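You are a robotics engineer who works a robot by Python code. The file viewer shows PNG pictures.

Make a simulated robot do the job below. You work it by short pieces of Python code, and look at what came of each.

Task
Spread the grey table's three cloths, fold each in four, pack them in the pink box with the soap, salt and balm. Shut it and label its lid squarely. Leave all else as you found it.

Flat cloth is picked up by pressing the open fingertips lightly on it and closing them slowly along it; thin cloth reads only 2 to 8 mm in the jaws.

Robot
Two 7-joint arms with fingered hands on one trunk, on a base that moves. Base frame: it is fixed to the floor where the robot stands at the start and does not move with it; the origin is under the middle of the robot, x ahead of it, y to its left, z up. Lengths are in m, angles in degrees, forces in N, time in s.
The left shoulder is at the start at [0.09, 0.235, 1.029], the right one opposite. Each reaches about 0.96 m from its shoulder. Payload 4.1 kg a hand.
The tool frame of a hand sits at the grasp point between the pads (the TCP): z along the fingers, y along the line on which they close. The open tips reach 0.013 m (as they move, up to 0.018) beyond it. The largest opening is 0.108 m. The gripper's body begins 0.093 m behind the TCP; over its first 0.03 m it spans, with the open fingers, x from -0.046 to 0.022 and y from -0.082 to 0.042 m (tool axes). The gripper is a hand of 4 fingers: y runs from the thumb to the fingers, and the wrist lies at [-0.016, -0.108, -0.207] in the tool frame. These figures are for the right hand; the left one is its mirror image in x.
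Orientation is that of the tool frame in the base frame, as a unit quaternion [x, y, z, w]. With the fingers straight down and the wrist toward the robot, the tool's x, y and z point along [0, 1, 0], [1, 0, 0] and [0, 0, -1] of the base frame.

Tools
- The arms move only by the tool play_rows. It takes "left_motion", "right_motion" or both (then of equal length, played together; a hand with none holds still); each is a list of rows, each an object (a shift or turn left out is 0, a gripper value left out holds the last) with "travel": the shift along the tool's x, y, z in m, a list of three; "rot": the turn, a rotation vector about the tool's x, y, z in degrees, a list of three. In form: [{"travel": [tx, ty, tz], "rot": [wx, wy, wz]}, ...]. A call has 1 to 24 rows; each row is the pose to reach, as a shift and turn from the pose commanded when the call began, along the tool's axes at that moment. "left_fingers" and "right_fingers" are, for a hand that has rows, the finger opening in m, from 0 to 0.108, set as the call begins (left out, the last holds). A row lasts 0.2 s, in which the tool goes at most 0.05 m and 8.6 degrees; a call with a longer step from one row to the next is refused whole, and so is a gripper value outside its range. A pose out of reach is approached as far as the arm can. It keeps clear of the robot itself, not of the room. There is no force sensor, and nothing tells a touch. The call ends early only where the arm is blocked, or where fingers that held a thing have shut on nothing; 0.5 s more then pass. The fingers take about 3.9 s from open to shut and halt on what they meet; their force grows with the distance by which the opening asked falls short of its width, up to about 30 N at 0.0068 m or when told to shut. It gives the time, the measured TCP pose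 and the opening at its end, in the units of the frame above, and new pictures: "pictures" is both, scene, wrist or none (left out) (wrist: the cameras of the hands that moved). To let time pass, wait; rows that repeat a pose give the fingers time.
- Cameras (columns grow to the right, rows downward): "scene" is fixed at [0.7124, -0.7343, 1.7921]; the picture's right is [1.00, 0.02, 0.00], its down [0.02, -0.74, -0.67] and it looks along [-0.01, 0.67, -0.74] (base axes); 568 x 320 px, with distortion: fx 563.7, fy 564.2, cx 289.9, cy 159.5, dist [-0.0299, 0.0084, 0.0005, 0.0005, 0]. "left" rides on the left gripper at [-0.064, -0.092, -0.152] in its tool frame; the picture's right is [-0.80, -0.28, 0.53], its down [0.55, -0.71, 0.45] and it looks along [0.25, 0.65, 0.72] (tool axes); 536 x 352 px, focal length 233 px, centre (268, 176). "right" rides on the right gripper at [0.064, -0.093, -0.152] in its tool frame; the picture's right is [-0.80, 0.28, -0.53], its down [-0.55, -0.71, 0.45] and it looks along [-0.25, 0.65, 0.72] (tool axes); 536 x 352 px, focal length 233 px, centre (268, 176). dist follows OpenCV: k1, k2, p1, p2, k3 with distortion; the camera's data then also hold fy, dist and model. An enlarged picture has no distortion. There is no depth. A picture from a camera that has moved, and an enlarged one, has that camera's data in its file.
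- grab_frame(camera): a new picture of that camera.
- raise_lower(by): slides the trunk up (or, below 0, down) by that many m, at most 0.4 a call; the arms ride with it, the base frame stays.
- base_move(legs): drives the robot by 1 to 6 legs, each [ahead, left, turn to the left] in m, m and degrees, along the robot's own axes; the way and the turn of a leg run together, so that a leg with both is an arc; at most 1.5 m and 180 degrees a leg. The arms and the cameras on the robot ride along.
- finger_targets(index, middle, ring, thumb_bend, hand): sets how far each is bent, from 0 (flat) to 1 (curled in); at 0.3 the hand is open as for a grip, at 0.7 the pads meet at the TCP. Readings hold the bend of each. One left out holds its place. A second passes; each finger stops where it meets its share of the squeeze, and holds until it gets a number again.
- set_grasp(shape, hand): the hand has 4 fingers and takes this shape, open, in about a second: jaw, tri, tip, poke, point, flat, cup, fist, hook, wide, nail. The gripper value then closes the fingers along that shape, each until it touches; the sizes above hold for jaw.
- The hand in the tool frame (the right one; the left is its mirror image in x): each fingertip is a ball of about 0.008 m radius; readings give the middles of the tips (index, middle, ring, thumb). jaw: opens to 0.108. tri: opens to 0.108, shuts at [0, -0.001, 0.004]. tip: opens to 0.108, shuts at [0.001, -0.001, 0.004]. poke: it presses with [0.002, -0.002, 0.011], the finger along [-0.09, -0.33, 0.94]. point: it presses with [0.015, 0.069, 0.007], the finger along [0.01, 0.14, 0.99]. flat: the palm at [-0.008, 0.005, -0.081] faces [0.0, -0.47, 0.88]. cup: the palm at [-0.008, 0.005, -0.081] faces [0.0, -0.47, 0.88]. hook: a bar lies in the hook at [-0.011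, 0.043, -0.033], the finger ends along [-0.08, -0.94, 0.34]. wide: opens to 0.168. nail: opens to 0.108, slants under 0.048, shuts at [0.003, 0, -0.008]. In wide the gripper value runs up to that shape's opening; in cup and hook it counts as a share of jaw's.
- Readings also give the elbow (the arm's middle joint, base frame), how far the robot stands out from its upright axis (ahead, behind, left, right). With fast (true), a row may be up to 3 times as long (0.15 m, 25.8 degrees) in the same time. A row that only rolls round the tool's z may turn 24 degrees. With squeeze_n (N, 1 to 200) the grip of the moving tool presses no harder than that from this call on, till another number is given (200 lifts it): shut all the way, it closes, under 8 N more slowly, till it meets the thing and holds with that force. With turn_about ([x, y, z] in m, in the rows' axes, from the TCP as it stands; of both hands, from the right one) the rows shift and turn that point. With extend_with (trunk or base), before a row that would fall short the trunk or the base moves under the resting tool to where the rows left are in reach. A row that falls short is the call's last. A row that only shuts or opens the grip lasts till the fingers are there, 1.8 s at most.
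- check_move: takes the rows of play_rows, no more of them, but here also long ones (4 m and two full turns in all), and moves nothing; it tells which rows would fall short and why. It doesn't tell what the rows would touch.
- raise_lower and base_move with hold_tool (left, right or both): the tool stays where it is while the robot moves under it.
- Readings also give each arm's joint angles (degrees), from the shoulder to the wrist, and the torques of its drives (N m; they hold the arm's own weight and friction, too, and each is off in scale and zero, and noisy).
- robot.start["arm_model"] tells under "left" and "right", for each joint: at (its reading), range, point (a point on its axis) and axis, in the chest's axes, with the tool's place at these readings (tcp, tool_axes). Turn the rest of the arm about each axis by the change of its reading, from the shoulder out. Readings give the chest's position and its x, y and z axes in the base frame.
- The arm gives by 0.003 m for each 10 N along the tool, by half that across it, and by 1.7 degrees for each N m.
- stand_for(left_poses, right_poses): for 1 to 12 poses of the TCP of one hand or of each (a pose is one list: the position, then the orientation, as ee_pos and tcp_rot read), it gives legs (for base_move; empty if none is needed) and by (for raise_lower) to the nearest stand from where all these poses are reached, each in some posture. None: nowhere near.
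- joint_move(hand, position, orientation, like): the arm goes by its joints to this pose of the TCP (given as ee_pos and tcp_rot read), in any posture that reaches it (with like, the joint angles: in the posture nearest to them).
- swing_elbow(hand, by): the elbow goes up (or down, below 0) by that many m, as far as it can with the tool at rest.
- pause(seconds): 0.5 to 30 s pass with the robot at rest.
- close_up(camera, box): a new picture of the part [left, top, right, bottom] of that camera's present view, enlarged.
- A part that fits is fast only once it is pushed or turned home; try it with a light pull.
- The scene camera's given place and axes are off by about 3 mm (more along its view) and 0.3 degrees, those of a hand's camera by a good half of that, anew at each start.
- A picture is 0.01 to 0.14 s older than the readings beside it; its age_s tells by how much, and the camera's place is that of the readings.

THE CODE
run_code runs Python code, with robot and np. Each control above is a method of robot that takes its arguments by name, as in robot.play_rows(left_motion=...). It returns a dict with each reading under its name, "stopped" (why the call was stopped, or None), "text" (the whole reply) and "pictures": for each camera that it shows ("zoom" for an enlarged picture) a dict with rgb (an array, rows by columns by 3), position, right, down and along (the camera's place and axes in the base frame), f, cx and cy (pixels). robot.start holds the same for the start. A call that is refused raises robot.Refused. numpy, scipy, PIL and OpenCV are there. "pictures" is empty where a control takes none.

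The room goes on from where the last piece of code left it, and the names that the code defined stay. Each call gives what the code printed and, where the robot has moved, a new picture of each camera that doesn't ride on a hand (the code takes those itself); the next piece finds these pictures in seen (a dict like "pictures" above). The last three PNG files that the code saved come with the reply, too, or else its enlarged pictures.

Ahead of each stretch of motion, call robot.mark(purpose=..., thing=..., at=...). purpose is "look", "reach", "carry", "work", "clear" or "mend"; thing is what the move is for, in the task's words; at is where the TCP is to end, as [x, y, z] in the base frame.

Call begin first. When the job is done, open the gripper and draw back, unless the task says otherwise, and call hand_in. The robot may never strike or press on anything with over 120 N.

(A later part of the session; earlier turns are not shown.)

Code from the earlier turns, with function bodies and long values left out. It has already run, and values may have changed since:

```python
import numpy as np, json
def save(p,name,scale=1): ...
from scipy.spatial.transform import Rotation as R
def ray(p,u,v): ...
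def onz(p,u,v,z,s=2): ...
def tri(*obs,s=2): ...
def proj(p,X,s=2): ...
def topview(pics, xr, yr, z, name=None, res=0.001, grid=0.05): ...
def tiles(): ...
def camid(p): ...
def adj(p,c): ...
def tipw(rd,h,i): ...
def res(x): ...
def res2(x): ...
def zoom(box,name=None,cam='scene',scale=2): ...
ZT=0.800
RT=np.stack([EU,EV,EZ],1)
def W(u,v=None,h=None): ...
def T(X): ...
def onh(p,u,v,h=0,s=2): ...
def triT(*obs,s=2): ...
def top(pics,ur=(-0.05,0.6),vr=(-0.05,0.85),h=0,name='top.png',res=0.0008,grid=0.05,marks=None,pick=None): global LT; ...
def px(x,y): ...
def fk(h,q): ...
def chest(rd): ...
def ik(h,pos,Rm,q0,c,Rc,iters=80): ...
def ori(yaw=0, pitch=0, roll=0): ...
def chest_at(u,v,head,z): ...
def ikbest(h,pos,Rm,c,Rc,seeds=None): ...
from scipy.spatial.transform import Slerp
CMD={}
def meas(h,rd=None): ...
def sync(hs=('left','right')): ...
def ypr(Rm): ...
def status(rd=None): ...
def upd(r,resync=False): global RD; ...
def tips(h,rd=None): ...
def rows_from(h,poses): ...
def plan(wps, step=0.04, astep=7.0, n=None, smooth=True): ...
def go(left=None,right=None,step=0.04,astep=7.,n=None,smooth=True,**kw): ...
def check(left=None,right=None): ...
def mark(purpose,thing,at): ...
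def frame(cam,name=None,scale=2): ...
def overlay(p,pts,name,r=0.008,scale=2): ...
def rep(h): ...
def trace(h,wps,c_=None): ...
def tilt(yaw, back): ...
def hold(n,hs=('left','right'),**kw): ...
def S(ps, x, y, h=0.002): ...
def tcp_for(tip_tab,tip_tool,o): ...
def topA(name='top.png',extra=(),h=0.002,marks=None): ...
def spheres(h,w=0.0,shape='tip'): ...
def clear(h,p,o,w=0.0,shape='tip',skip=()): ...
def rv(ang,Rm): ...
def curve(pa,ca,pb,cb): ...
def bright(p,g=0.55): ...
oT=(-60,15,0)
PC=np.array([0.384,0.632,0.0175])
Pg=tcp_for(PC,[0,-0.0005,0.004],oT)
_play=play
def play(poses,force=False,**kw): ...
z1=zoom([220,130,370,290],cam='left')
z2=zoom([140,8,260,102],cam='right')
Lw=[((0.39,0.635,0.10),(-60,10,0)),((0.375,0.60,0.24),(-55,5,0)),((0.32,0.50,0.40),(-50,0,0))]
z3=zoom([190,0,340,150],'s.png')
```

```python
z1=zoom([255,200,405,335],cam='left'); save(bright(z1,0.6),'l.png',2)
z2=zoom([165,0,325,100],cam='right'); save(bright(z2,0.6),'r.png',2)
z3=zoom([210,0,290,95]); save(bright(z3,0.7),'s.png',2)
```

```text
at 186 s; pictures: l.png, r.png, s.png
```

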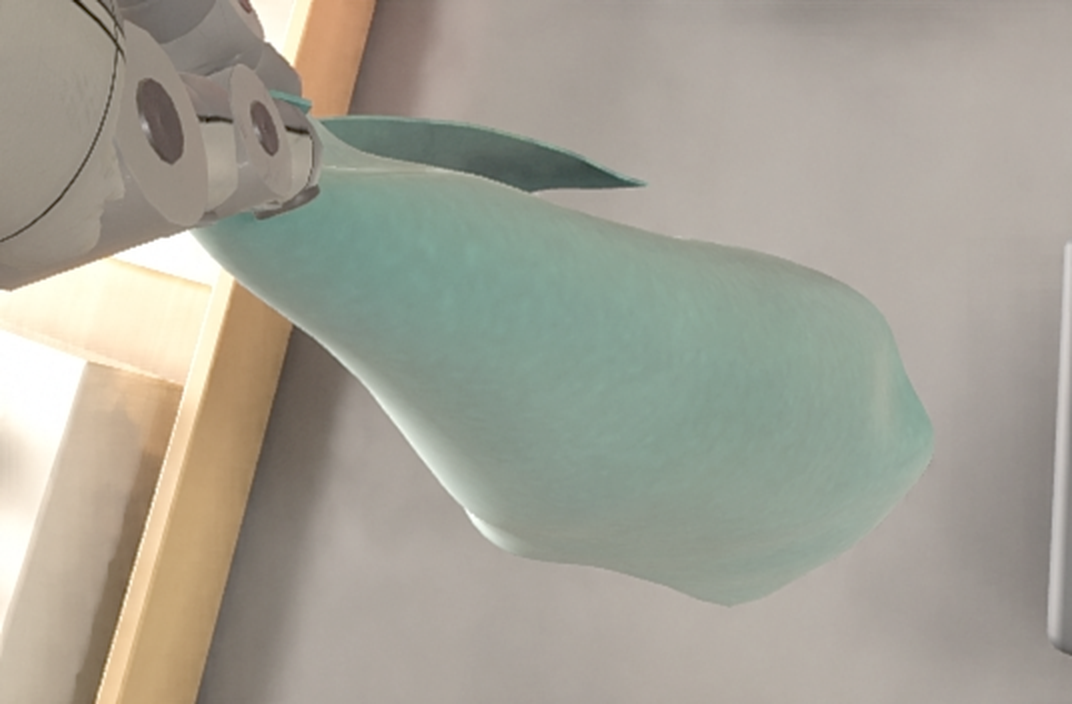

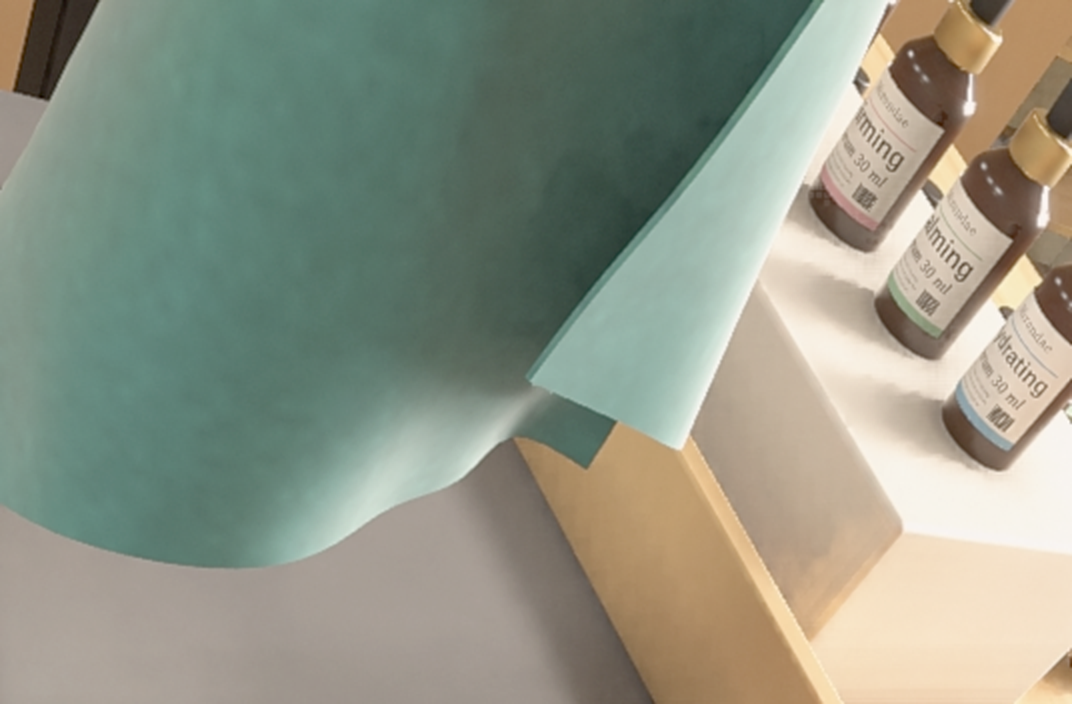

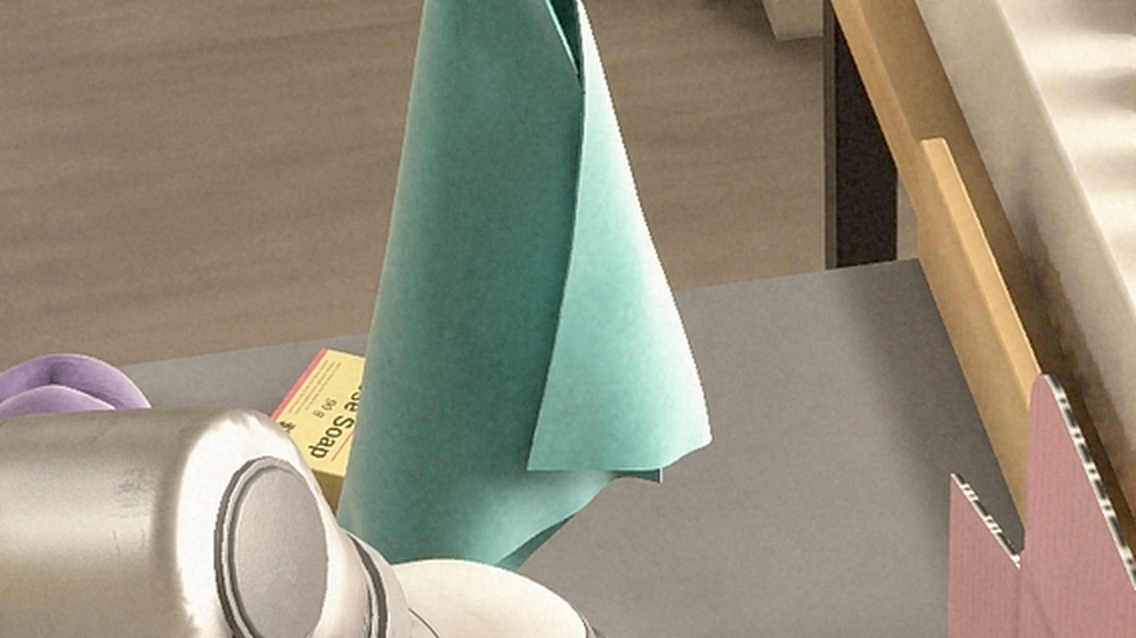

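```python
print('corner',triT((z1,647,184),(z2,529,379),(z3,527,470)))
print('other corner',triT((z2,588,468),(z3,662,483)))
print('flap bottom far',triT((z2,682,448),(z3,690,452)))
print('vertical edge'); curve(z2,[(580,310),(650,220),(740,105)],z3,[(527,470),(545,385),(565,265),(578,170),(584,90)])
print('bottom edge'); curve(z2,[(580,403),(630,425),(670,443)],z3,[(527,470),(600,470),(662,467),(690,452),(710,440)])
for uv in [(530,193),(680,238),(800,268)]:
    o,d=ray(z1,uv[0]/2,uv[1]/2); print(uv,[T(o+d*((ZT+hh-o[2])/d[2])).round(3) for hh in (0.2,0.16,0.12)])
```

```text
corner (array([0.3203, 0.4498, 0.1923]), [0.0009, 0.0014, 0.0009])
other corner (array([0.3704, 0.4791, 0.1542]), [0.0013, 0.0013])
flap bottom far (array([0.3797, 0.4715, 0.1701]), [0.0029, 0.0029])
vertical edge
   (580, 310) [0.3235 0.4521 0.2026] 0.0 16
   (650, 220) [0.3277 0.4533 0.2178] 0.0001 40
   (740, 105) [0.3316 0.4534 0.2361] 0.0001 62
bottom edge
   (580, 403) [0.3444 0.4632 0.1786] 0.0 45
   (630, 425) [0.3646 0.4698 0.1708] 0.0 89
   (670, 443) [0.3671 0.4623 0.1755] 0.0008 97
(530, 193) [array([0.351, 0.46 , 0.2  ]), array([0.368, 0.452, 0.16 ]), array([0.384, 0.445, 0.12 ])]
(680, 238) [array([0.307, 0.464, 0.2  ]), array([0.318, 0.457, 0.16 ]), array([0.329, 0.45 , 0.12 ])]
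(800, 268) [array([0.277, 0.465, 0.2  ]), array([0.284, 0.458, 0.16 ]), array([0.292, 0.452, 0.12 ])]
at 186 s; pictures: none, as the robot has not moved
```

```python
def frameR(z,y):
    z=np.array(z,float); z/=np.linalg.norm(z); y=np.array(y,float); y-=z*(y@z); y/=np.linalg.norm(y); return RT@np.stack([np.cross(y,z),y,z],1)
sync()
oA=frameR((0.70,0.68,-0.3),(0.70,-0.72,0)); zA=RT.T@oA[:,2]
PA=tcp_for((0.3337,0.457,0.200),[0,0,0.004],oA)
mid=Slerp([0,1],R.from_matrix([CMD['right'][1],oA]))(0.55).as_matrix()
Rw=[((0.265,0.35,0.21),mid),(PA-0.05*zA,oA)]
trace('right',Rw+[(PA,oA)]); print([clear('right',p,o,0.04)[0] for p,o in Rw+[(PA,oA)]]); print(ypr(oA))
check(right=Rw+[(PA,oA)])
```

```text
right [0.265 0.35  0.21 ] err 0.000 marg 34 [ 25.  12. -42. 108.  -4. -59.  76.] elbow [-0.11  0.01  0.18]
   right [0.2967 0.421  0.2159] err 0.000 marg 14 [ 20.  -9. -41.  83. -53. -50. 140.] elbow [-0.16  0.14  0.16]
   right [0.331  0.4543 0.2012] err 0.000 marg 11 [ 27. -11. -40.  70. -56. -47. 148.] elbow [-0.13  0.16  0.19]
[(0.117, 'boxF', 4), (0.108, 'boxF', 9), (0.097, 'wings', 1)]
[-45.8283   0.0066  72.9123]
every row is in reach
right fingertips at the last pose, as now bent (base frame): [[0.64, 0.235, 1.0], [0.556, 0.223, 1.006], [0.546, 0.214, 0.993], [0.536, 0.297, 0.994]]
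at 188 s; pictures: scene
```

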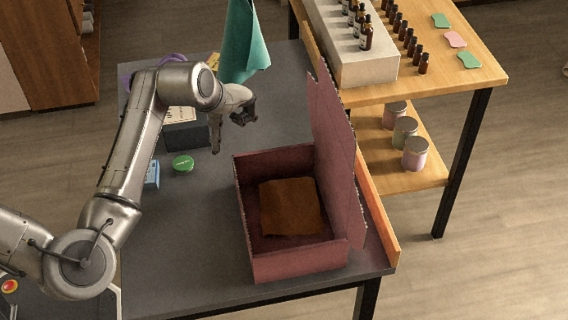

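```python
mark('reach','teal cloth',PA)
go(right=Rw,step=0.025,astep=7,rf=0.022)
status(); rep('right')
z1=zoom([235,170,435,335],cam='left'); save(bright(z1,0.6),'l.png',2)
z2=zoom([130,100,350,300],cam='right'); save(bright(z2,0.7),'r.png',2)
z3=zoom([200,0,290,105]); save(bright(z3,0.7),'s.png',2)
```

```text
t 192.5 stopped None
  left T [0.3167 0.4954 0.4019] ypr [-50.2   0.    0.3] err [-0.0009 -0.0004 -0.0004] w 0.0 tip q [59.2, 49.6, -27.9, 102.4, 77.6, -84.9, 3.1]
  right T [0.2965 0.4209 0.2163] ypr [-45.9   0.1  73. ] err [-0.0002 -0.0002  0.0004] w 0.0213 tip q [23.5, -3.5, -47.0, 84.9, -49.7, -55.3, 145.1]
right t 192.5 w 0.0213 TCP [0.2965 0.4209 0.2163] err [-0.0002 -0.0002  0.0004] ypr [-45.9   0.1  73. ] 
   tool tips [-0.0002, 0.0178, 0.0041] [-0.0001, -0.0199, 0.0027] tab [0.3116 0.4108 0.2149] [0.2845 0.4369 0.2154]
at 193 s; pictures: scene, l.png, r.png, s.png
```

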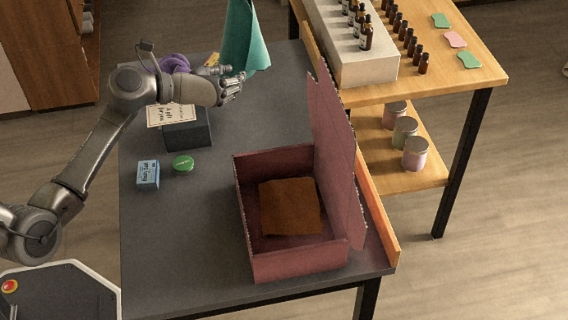

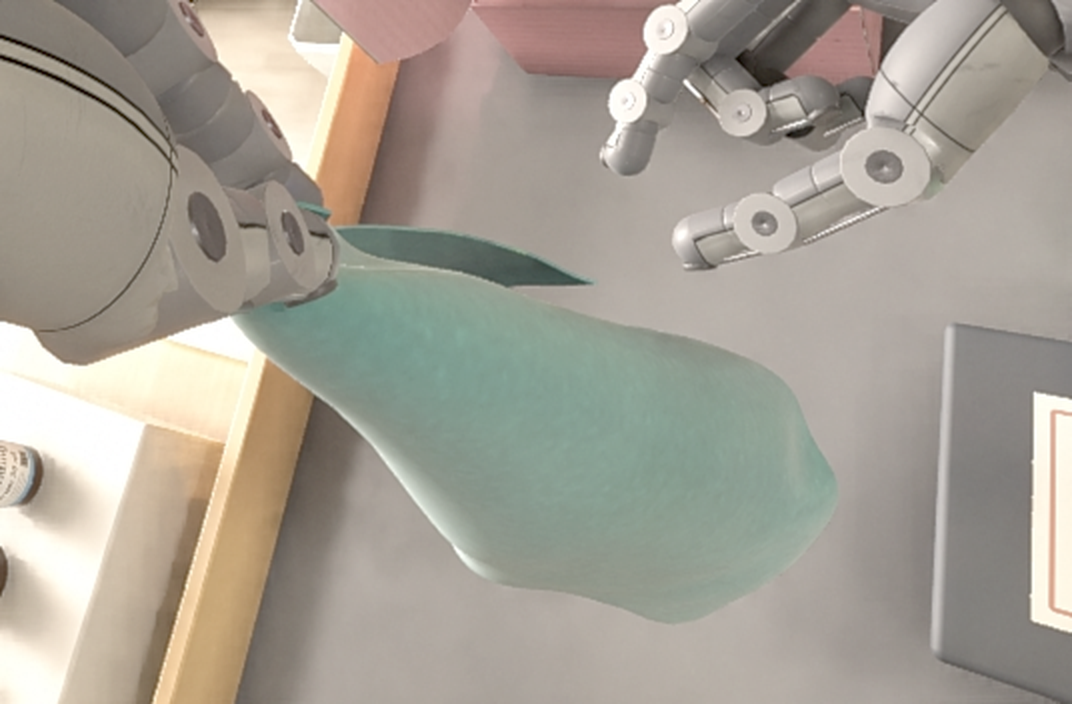

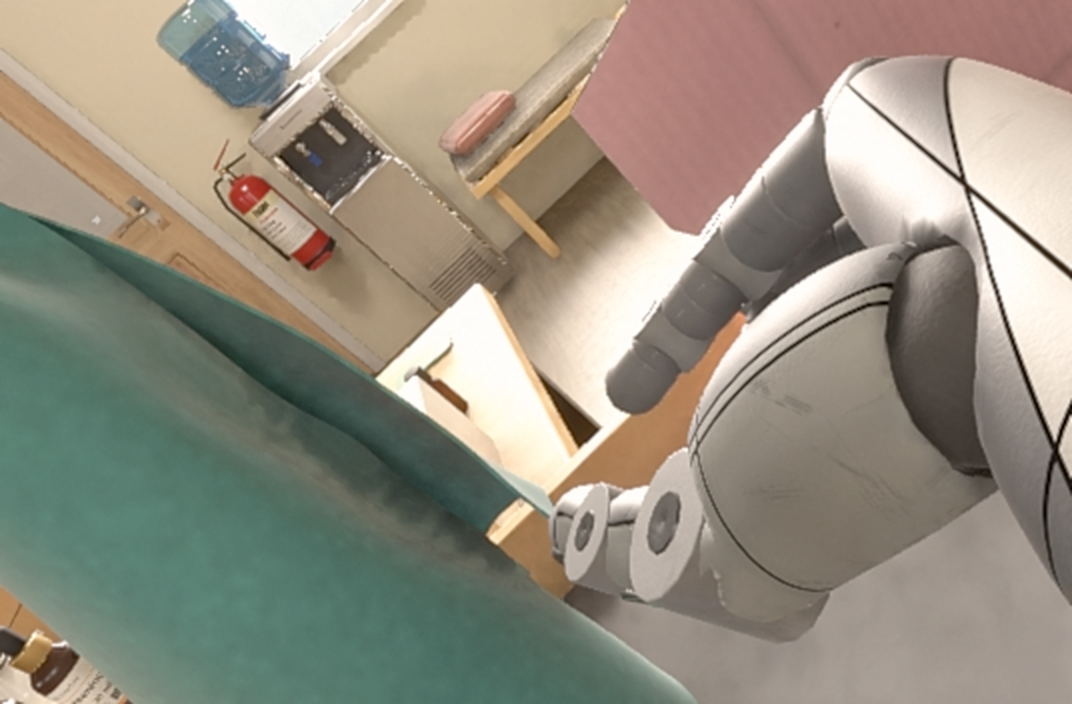

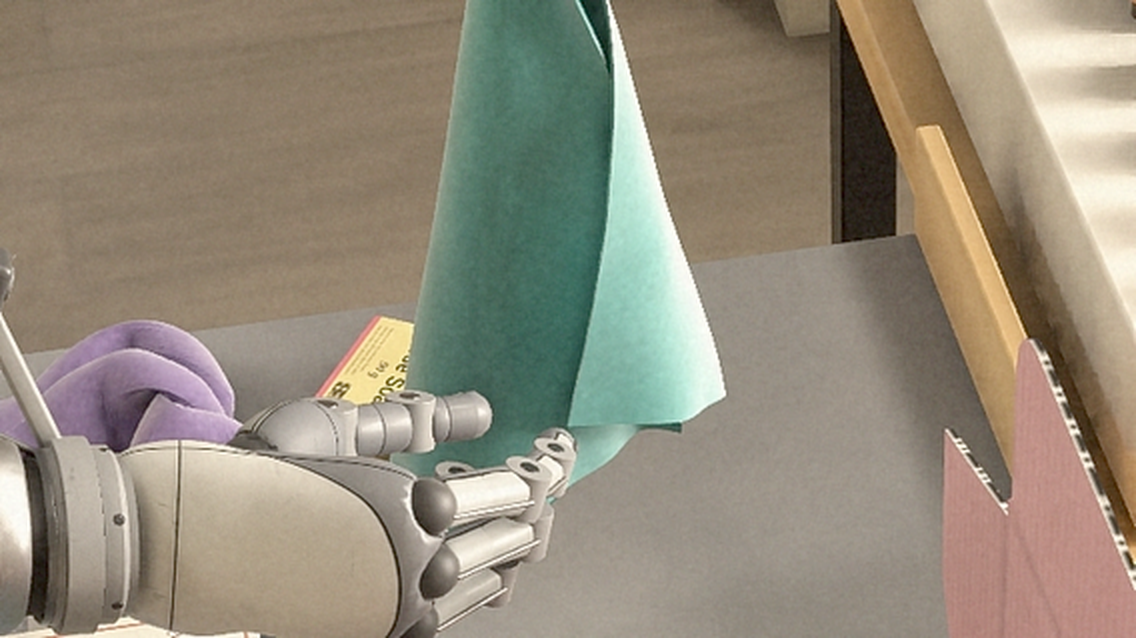

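```python
print(triT((z1,596,283),(z3,567,425)))
go(right=[(PA,oA)],step=0.012)
z1=zoom([235,170,435,335],cam='left'); save(bright(z1,0.6),'l.png',2)
z2=zoom([130,100,350,300],cam='right'); save(bright(z2,0.7),'r.png',2)
z3=zoom([215,40,280,95]); save(bright(z3,0.7),'s.png',2)
```

```text
(array([0.323 , 0.4509, 0.1924]), [0.0002, 0.0002])
at 195 s; pictures: scene, l.png, r.png, s.png
```

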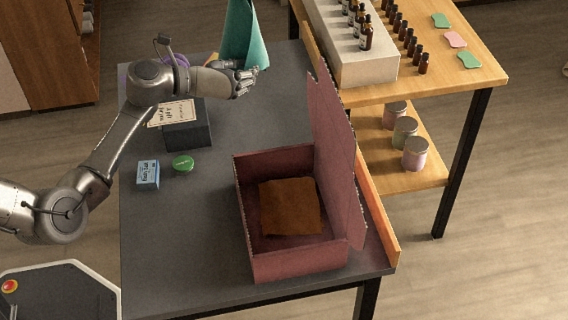

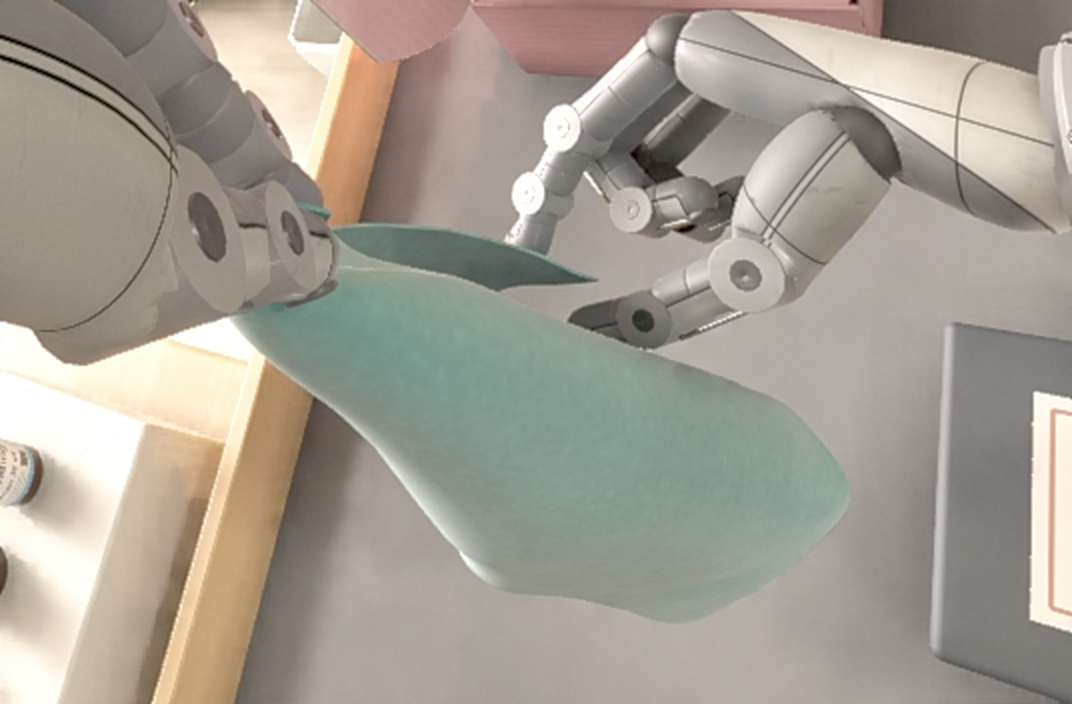

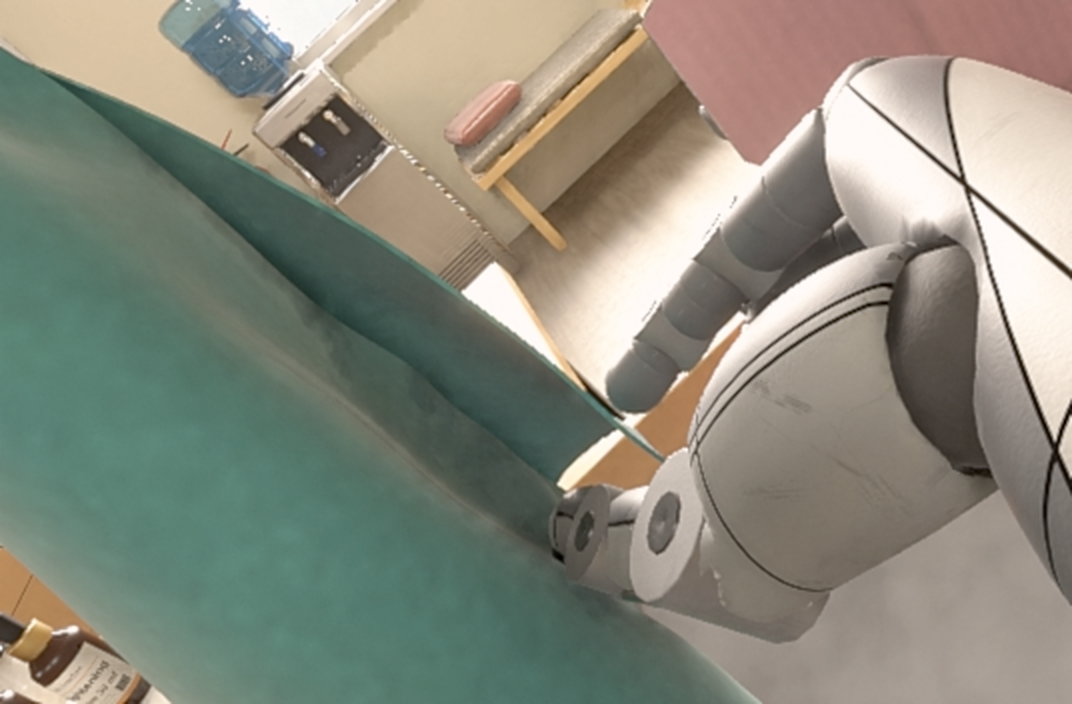

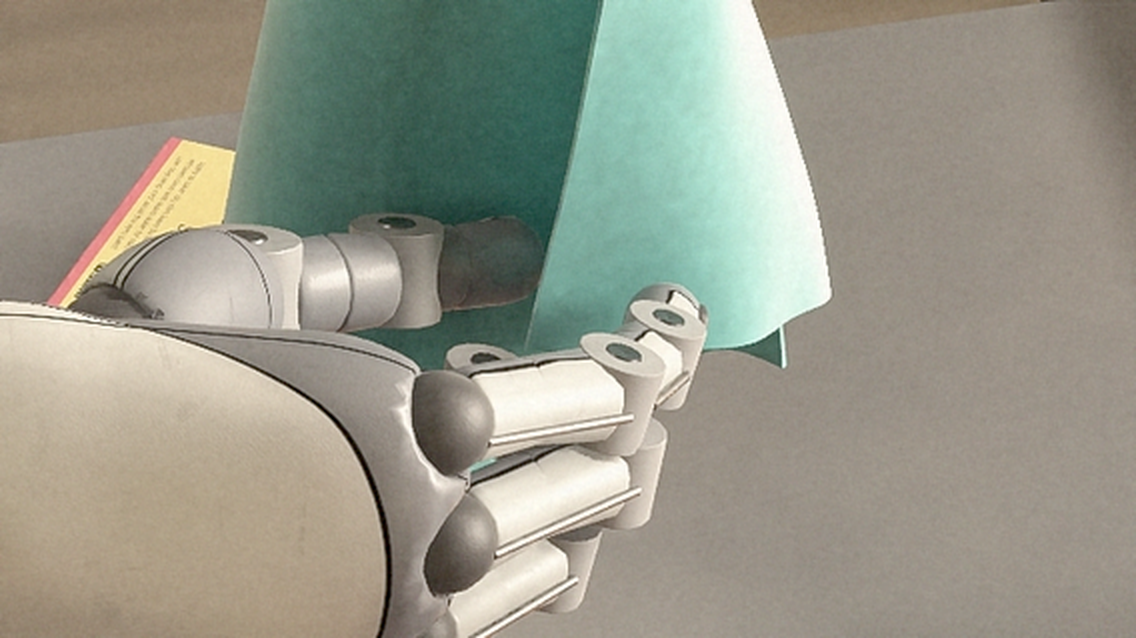

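```python
hold(3,('right',),rf=0.0,squeeze_n=15)
rep('right')
oEnd=ori(25,0,0); sl=Slerp([0,1],R.from_matrix([oA,oEnd]))
Rw=[((0.315,0.375,0.23),sl(0.25).as_matrix()),((0.30,0.315,0.295),sl(0.62).as_matrix()),((0.29,0.282,0.375),oEnd)]
Lw=[((0.31,0.50,0.392),(-48,0,0)),((0.30,0.505,0.382),(-44,0,0)),((0.29,0.508,0.375),(-40,0,0))]
mark('work','teal cloth',Rw[-1][0])
go(Lw,Rw,step=0.025,astep=7)
status()
L3=frame('left','l.png'); R3=frame('right','r.png'); z3=zoom([170,0,350,200],'s.png')
```

```text
right t 197.9 w 0.0 TCP [0.3303 0.4546 0.201 ] err [-0.0006  0.0002 -0.0002] ypr [-45.7   0.1  73. ] 
   tool tips [0.0019, 0.0047, 0.0052] [0.0011, -0.0079, 0.0055] tab [0.3376 0.4551 0.2013] [0.3288 0.4641 0.2004]
t 202.3 stopped None
  left T [0.2891 0.5076 0.3751] ypr [-39.7  -0.1  -0.2] err [-0.0009 -0.0004  0.0001] w 0.0 tip q [52.5, 52.4, -27.7, 112.3, 70.0, -83.9, 16.7]
  right T [0.2896 0.2816 0.3745] ypr [25.  -0.   0.1] err [-0.0004 -0.0004 -0.0005] w 0.0 tip q [78.0, 43.0, -63.5, 111.7, 57.4, -77.0, 60.4]
at 203 s; pictures: scene, l.png, r.png, s.png
```

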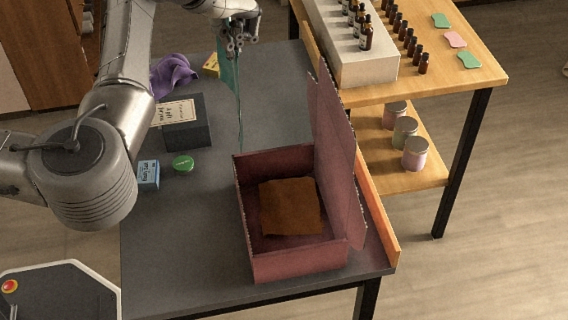

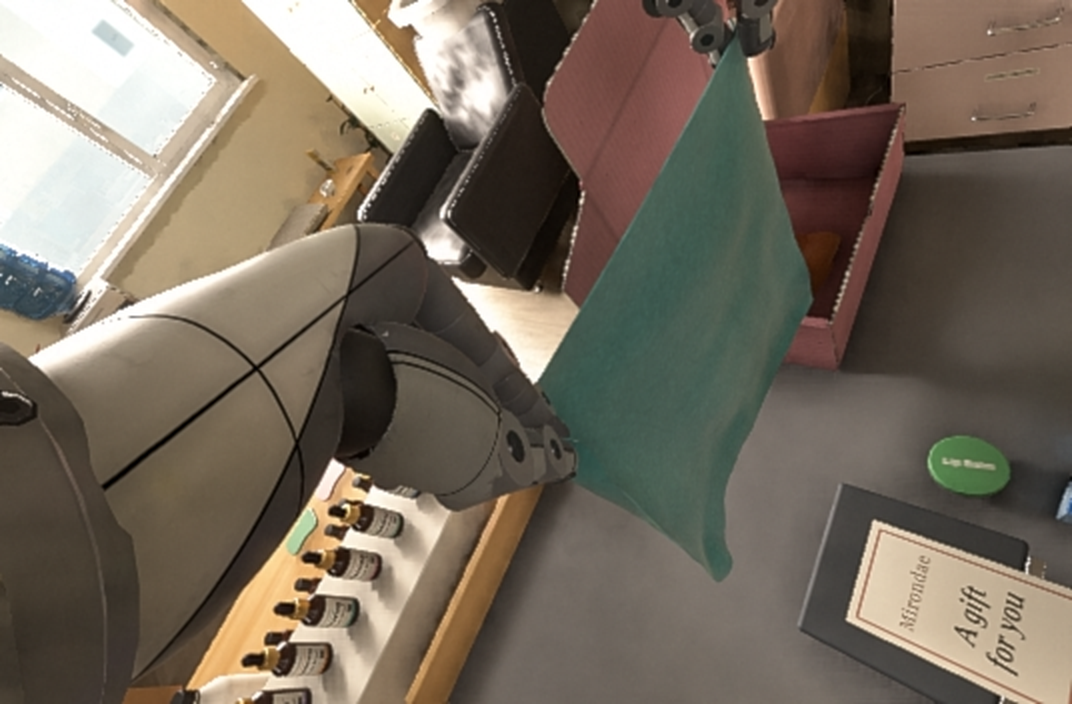

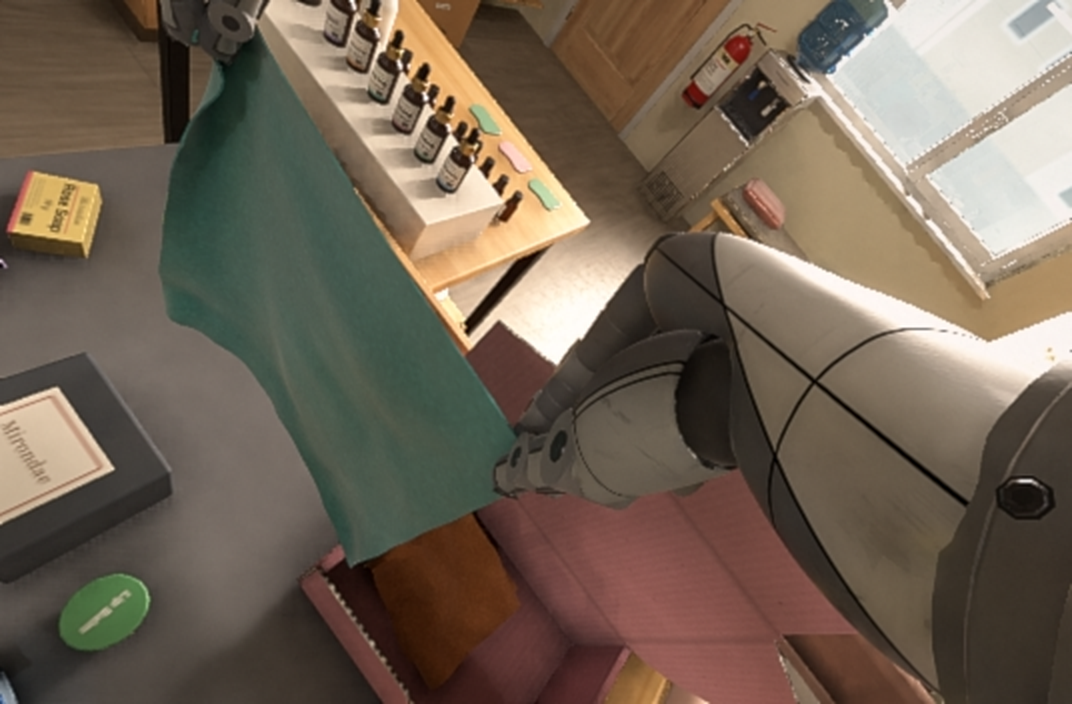

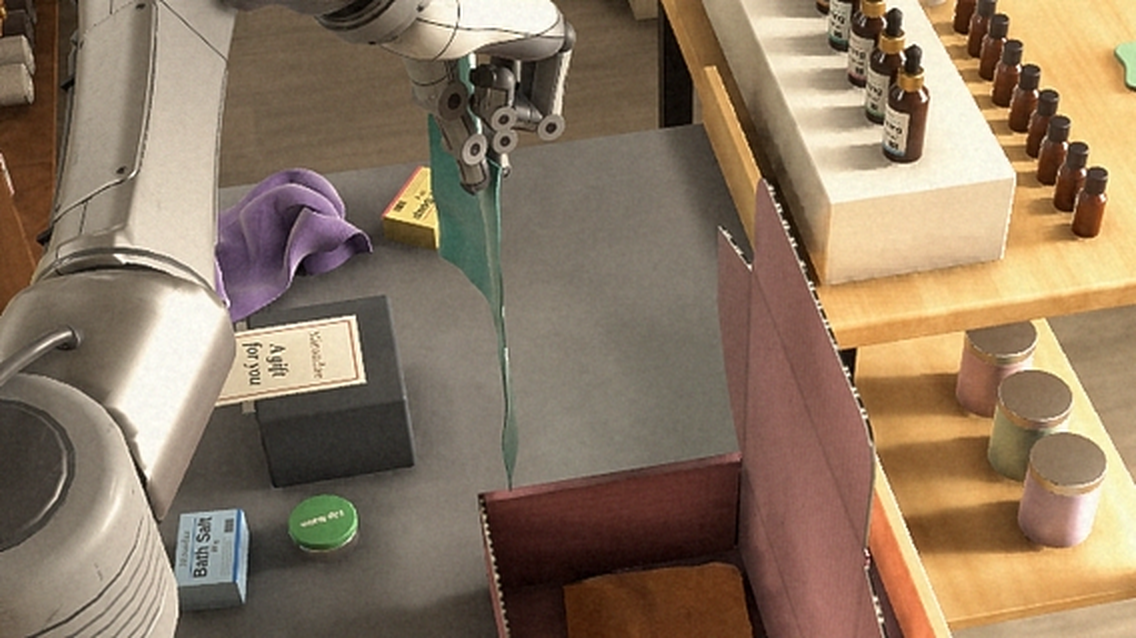

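```python
print('BR',triT((R3,352,565),(z3,511,490),(L3,811,298)))
print('BL',triT((R3,160,272),(L3,720,581)),triT((R3,170,320),(L3,731,565)))
print(tips('left')[[0,3]],tips('right')[[0,3]])
a1=zoom([250,190,390,300],cam='left'); save(bright(a1,0.6),'a.png',2)
a2=zoom([50,0,230,180],cam='right'); save(bright(a2,0.6),'b.png',2)
a3=zoom([320,0,420,66],cam='left'); save(bright(a3,0.6),'c.png',2)
```

```text
BR (array([0.2809, 0.2725, 0.1139]), [0.0035, 0.0018, 0.0018])
BL (array([0.2688, 0.5274, 0.165 ]), [0.005, 0.005]) (array([0.2719, 0.5146, 0.1175]), [0.0004, 0.0004])
[[0.2912 0.501  0.3695]
 [0.2832 0.5104 0.3712]] [[0.293  0.2853 0.3693]
 [0.2813 0.2793 0.3694]]
at 204 s; pictures: a.png, b.png, c.png
```

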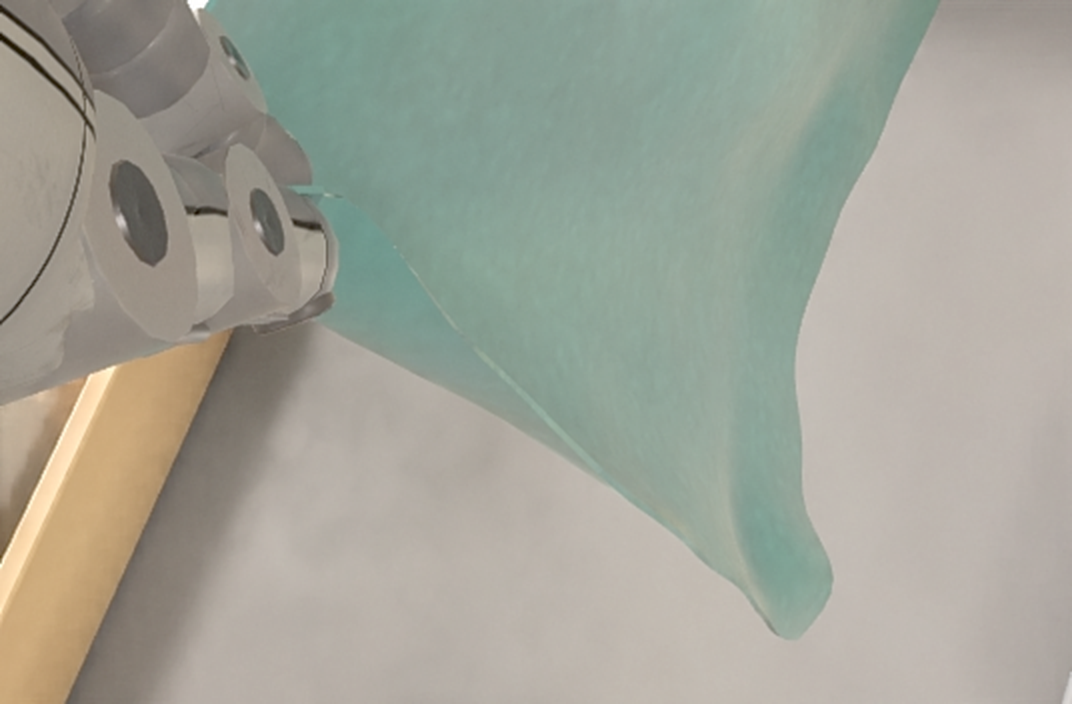

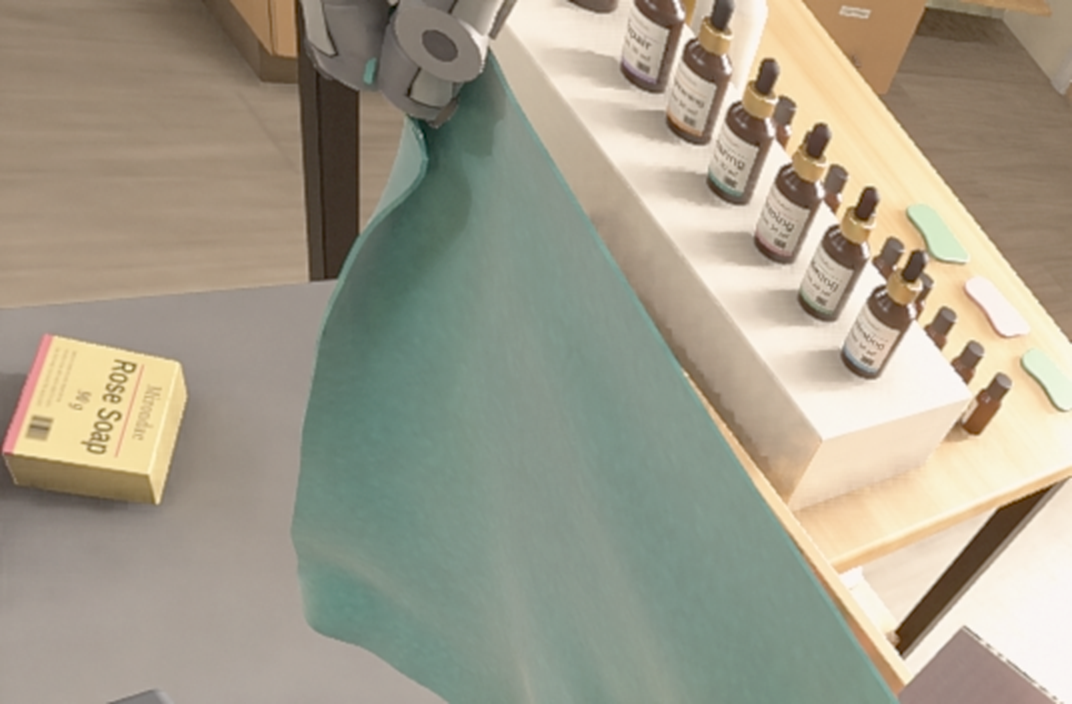

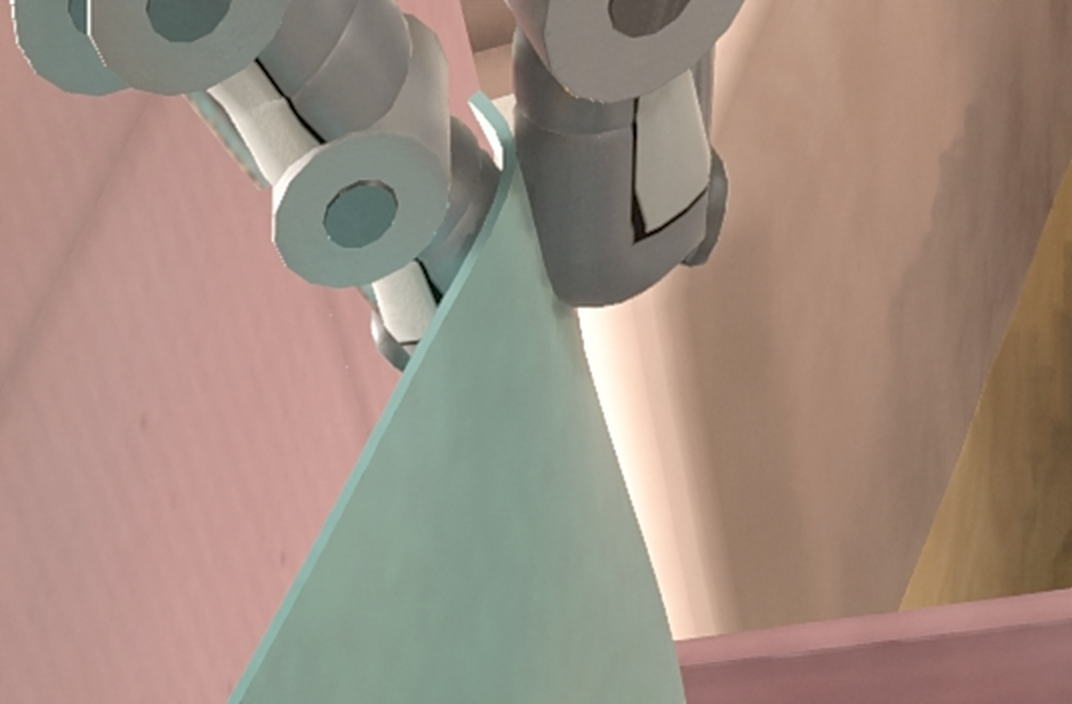

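```python
Lw=[((0.245,0.43,0.38),(-68,0,0)),((0.205,0.31,0.365),(-92,0,0)),((0.21,0.257,0.32),(-105,0,0)),((0.243,0.254,0.275),(-110,0,0))]
Rw=[((0.245,0.202,0.38),(22,0,0)),((0.205,0.079,0.365),(20,0,0)),((0.21,0.024,0.32),(18,0,0)),((0.243,0.020,0.275),(18,0,0))]
trace('left',Lw+[((0.12,0.254,0.14),(-110,0,0)),((-0.005,0.254,0.016),(-110,0,0))])
print(clear('left',(-0.005,0.254,0.016),(-110,0,0)))
mark('carry','teal cloth',Rw[-1][0])
go(Lw,Rw,step=[0.03,0.03,0.025,0.018])
status()
L3=frame('left','l.png'); R3=frame('right','r.png'); z3=zoom([130,100,330,300],'s.png')
```

```text
left [0.245 0.43  0.38 ] err 0.000 marg 31 [ 65.  57. -44. 113.  91. -71.  -2.] elbow [0.   0.78 0.49]
   left [0.205 0.31  0.365] err 0.000 marg 34 [ 74.  46. -53. 109.  99. -69. -16.] elbow [0.06 0.71 0.5 ]
   left [0.21  0.257 0.32 ] err 0.000 marg 44 [ 75.  36. -57.  99. 102. -71. -31.] elbow [0.08 0.65 0.48]
   left [0.243 0.254 0.275] err 0.000 marg 41 [ 73.  31. -58.  88. 103. -73. -45.] elbow [0.08 0.62 0.46]
   left [0.12  0.254 0.14 ] err 0.000 marg 34 [ 58.  34. -69. 109.  85. -60. -32.] elbow [0.04 0.67 0.37]
   left [-0.005  0.254  0.016] err 0.000 marg 27 [ 40.  32. -78. 116.  60. -55. -25.] elbow [-0.04  0.68  0.27]
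[(0.019, 'table', 5), (0.031, 'salt', 6)]
t 208.2 stopped None
  left T [0.2422 0.2517 0.2755] ypr [-110.     0.1   -0.3] err [-0.0008 -0.0023  0.0005] w 0.0 tip q [64.1, 23.7, -42.2, 88.7, 91.0, -86.6, -42.1]
  right T [0.244  0.0195 0.2742] ypr [18.2 -0.1  0.2] err [ 0.001  -0.0005 -0.0008] w 0.0 tip q [52.1, 74.9, -58.9, 125.0, 52.6, -58.4, 52.5]
at 209 s; pictures: scene, l.png, r.png, s.png
```

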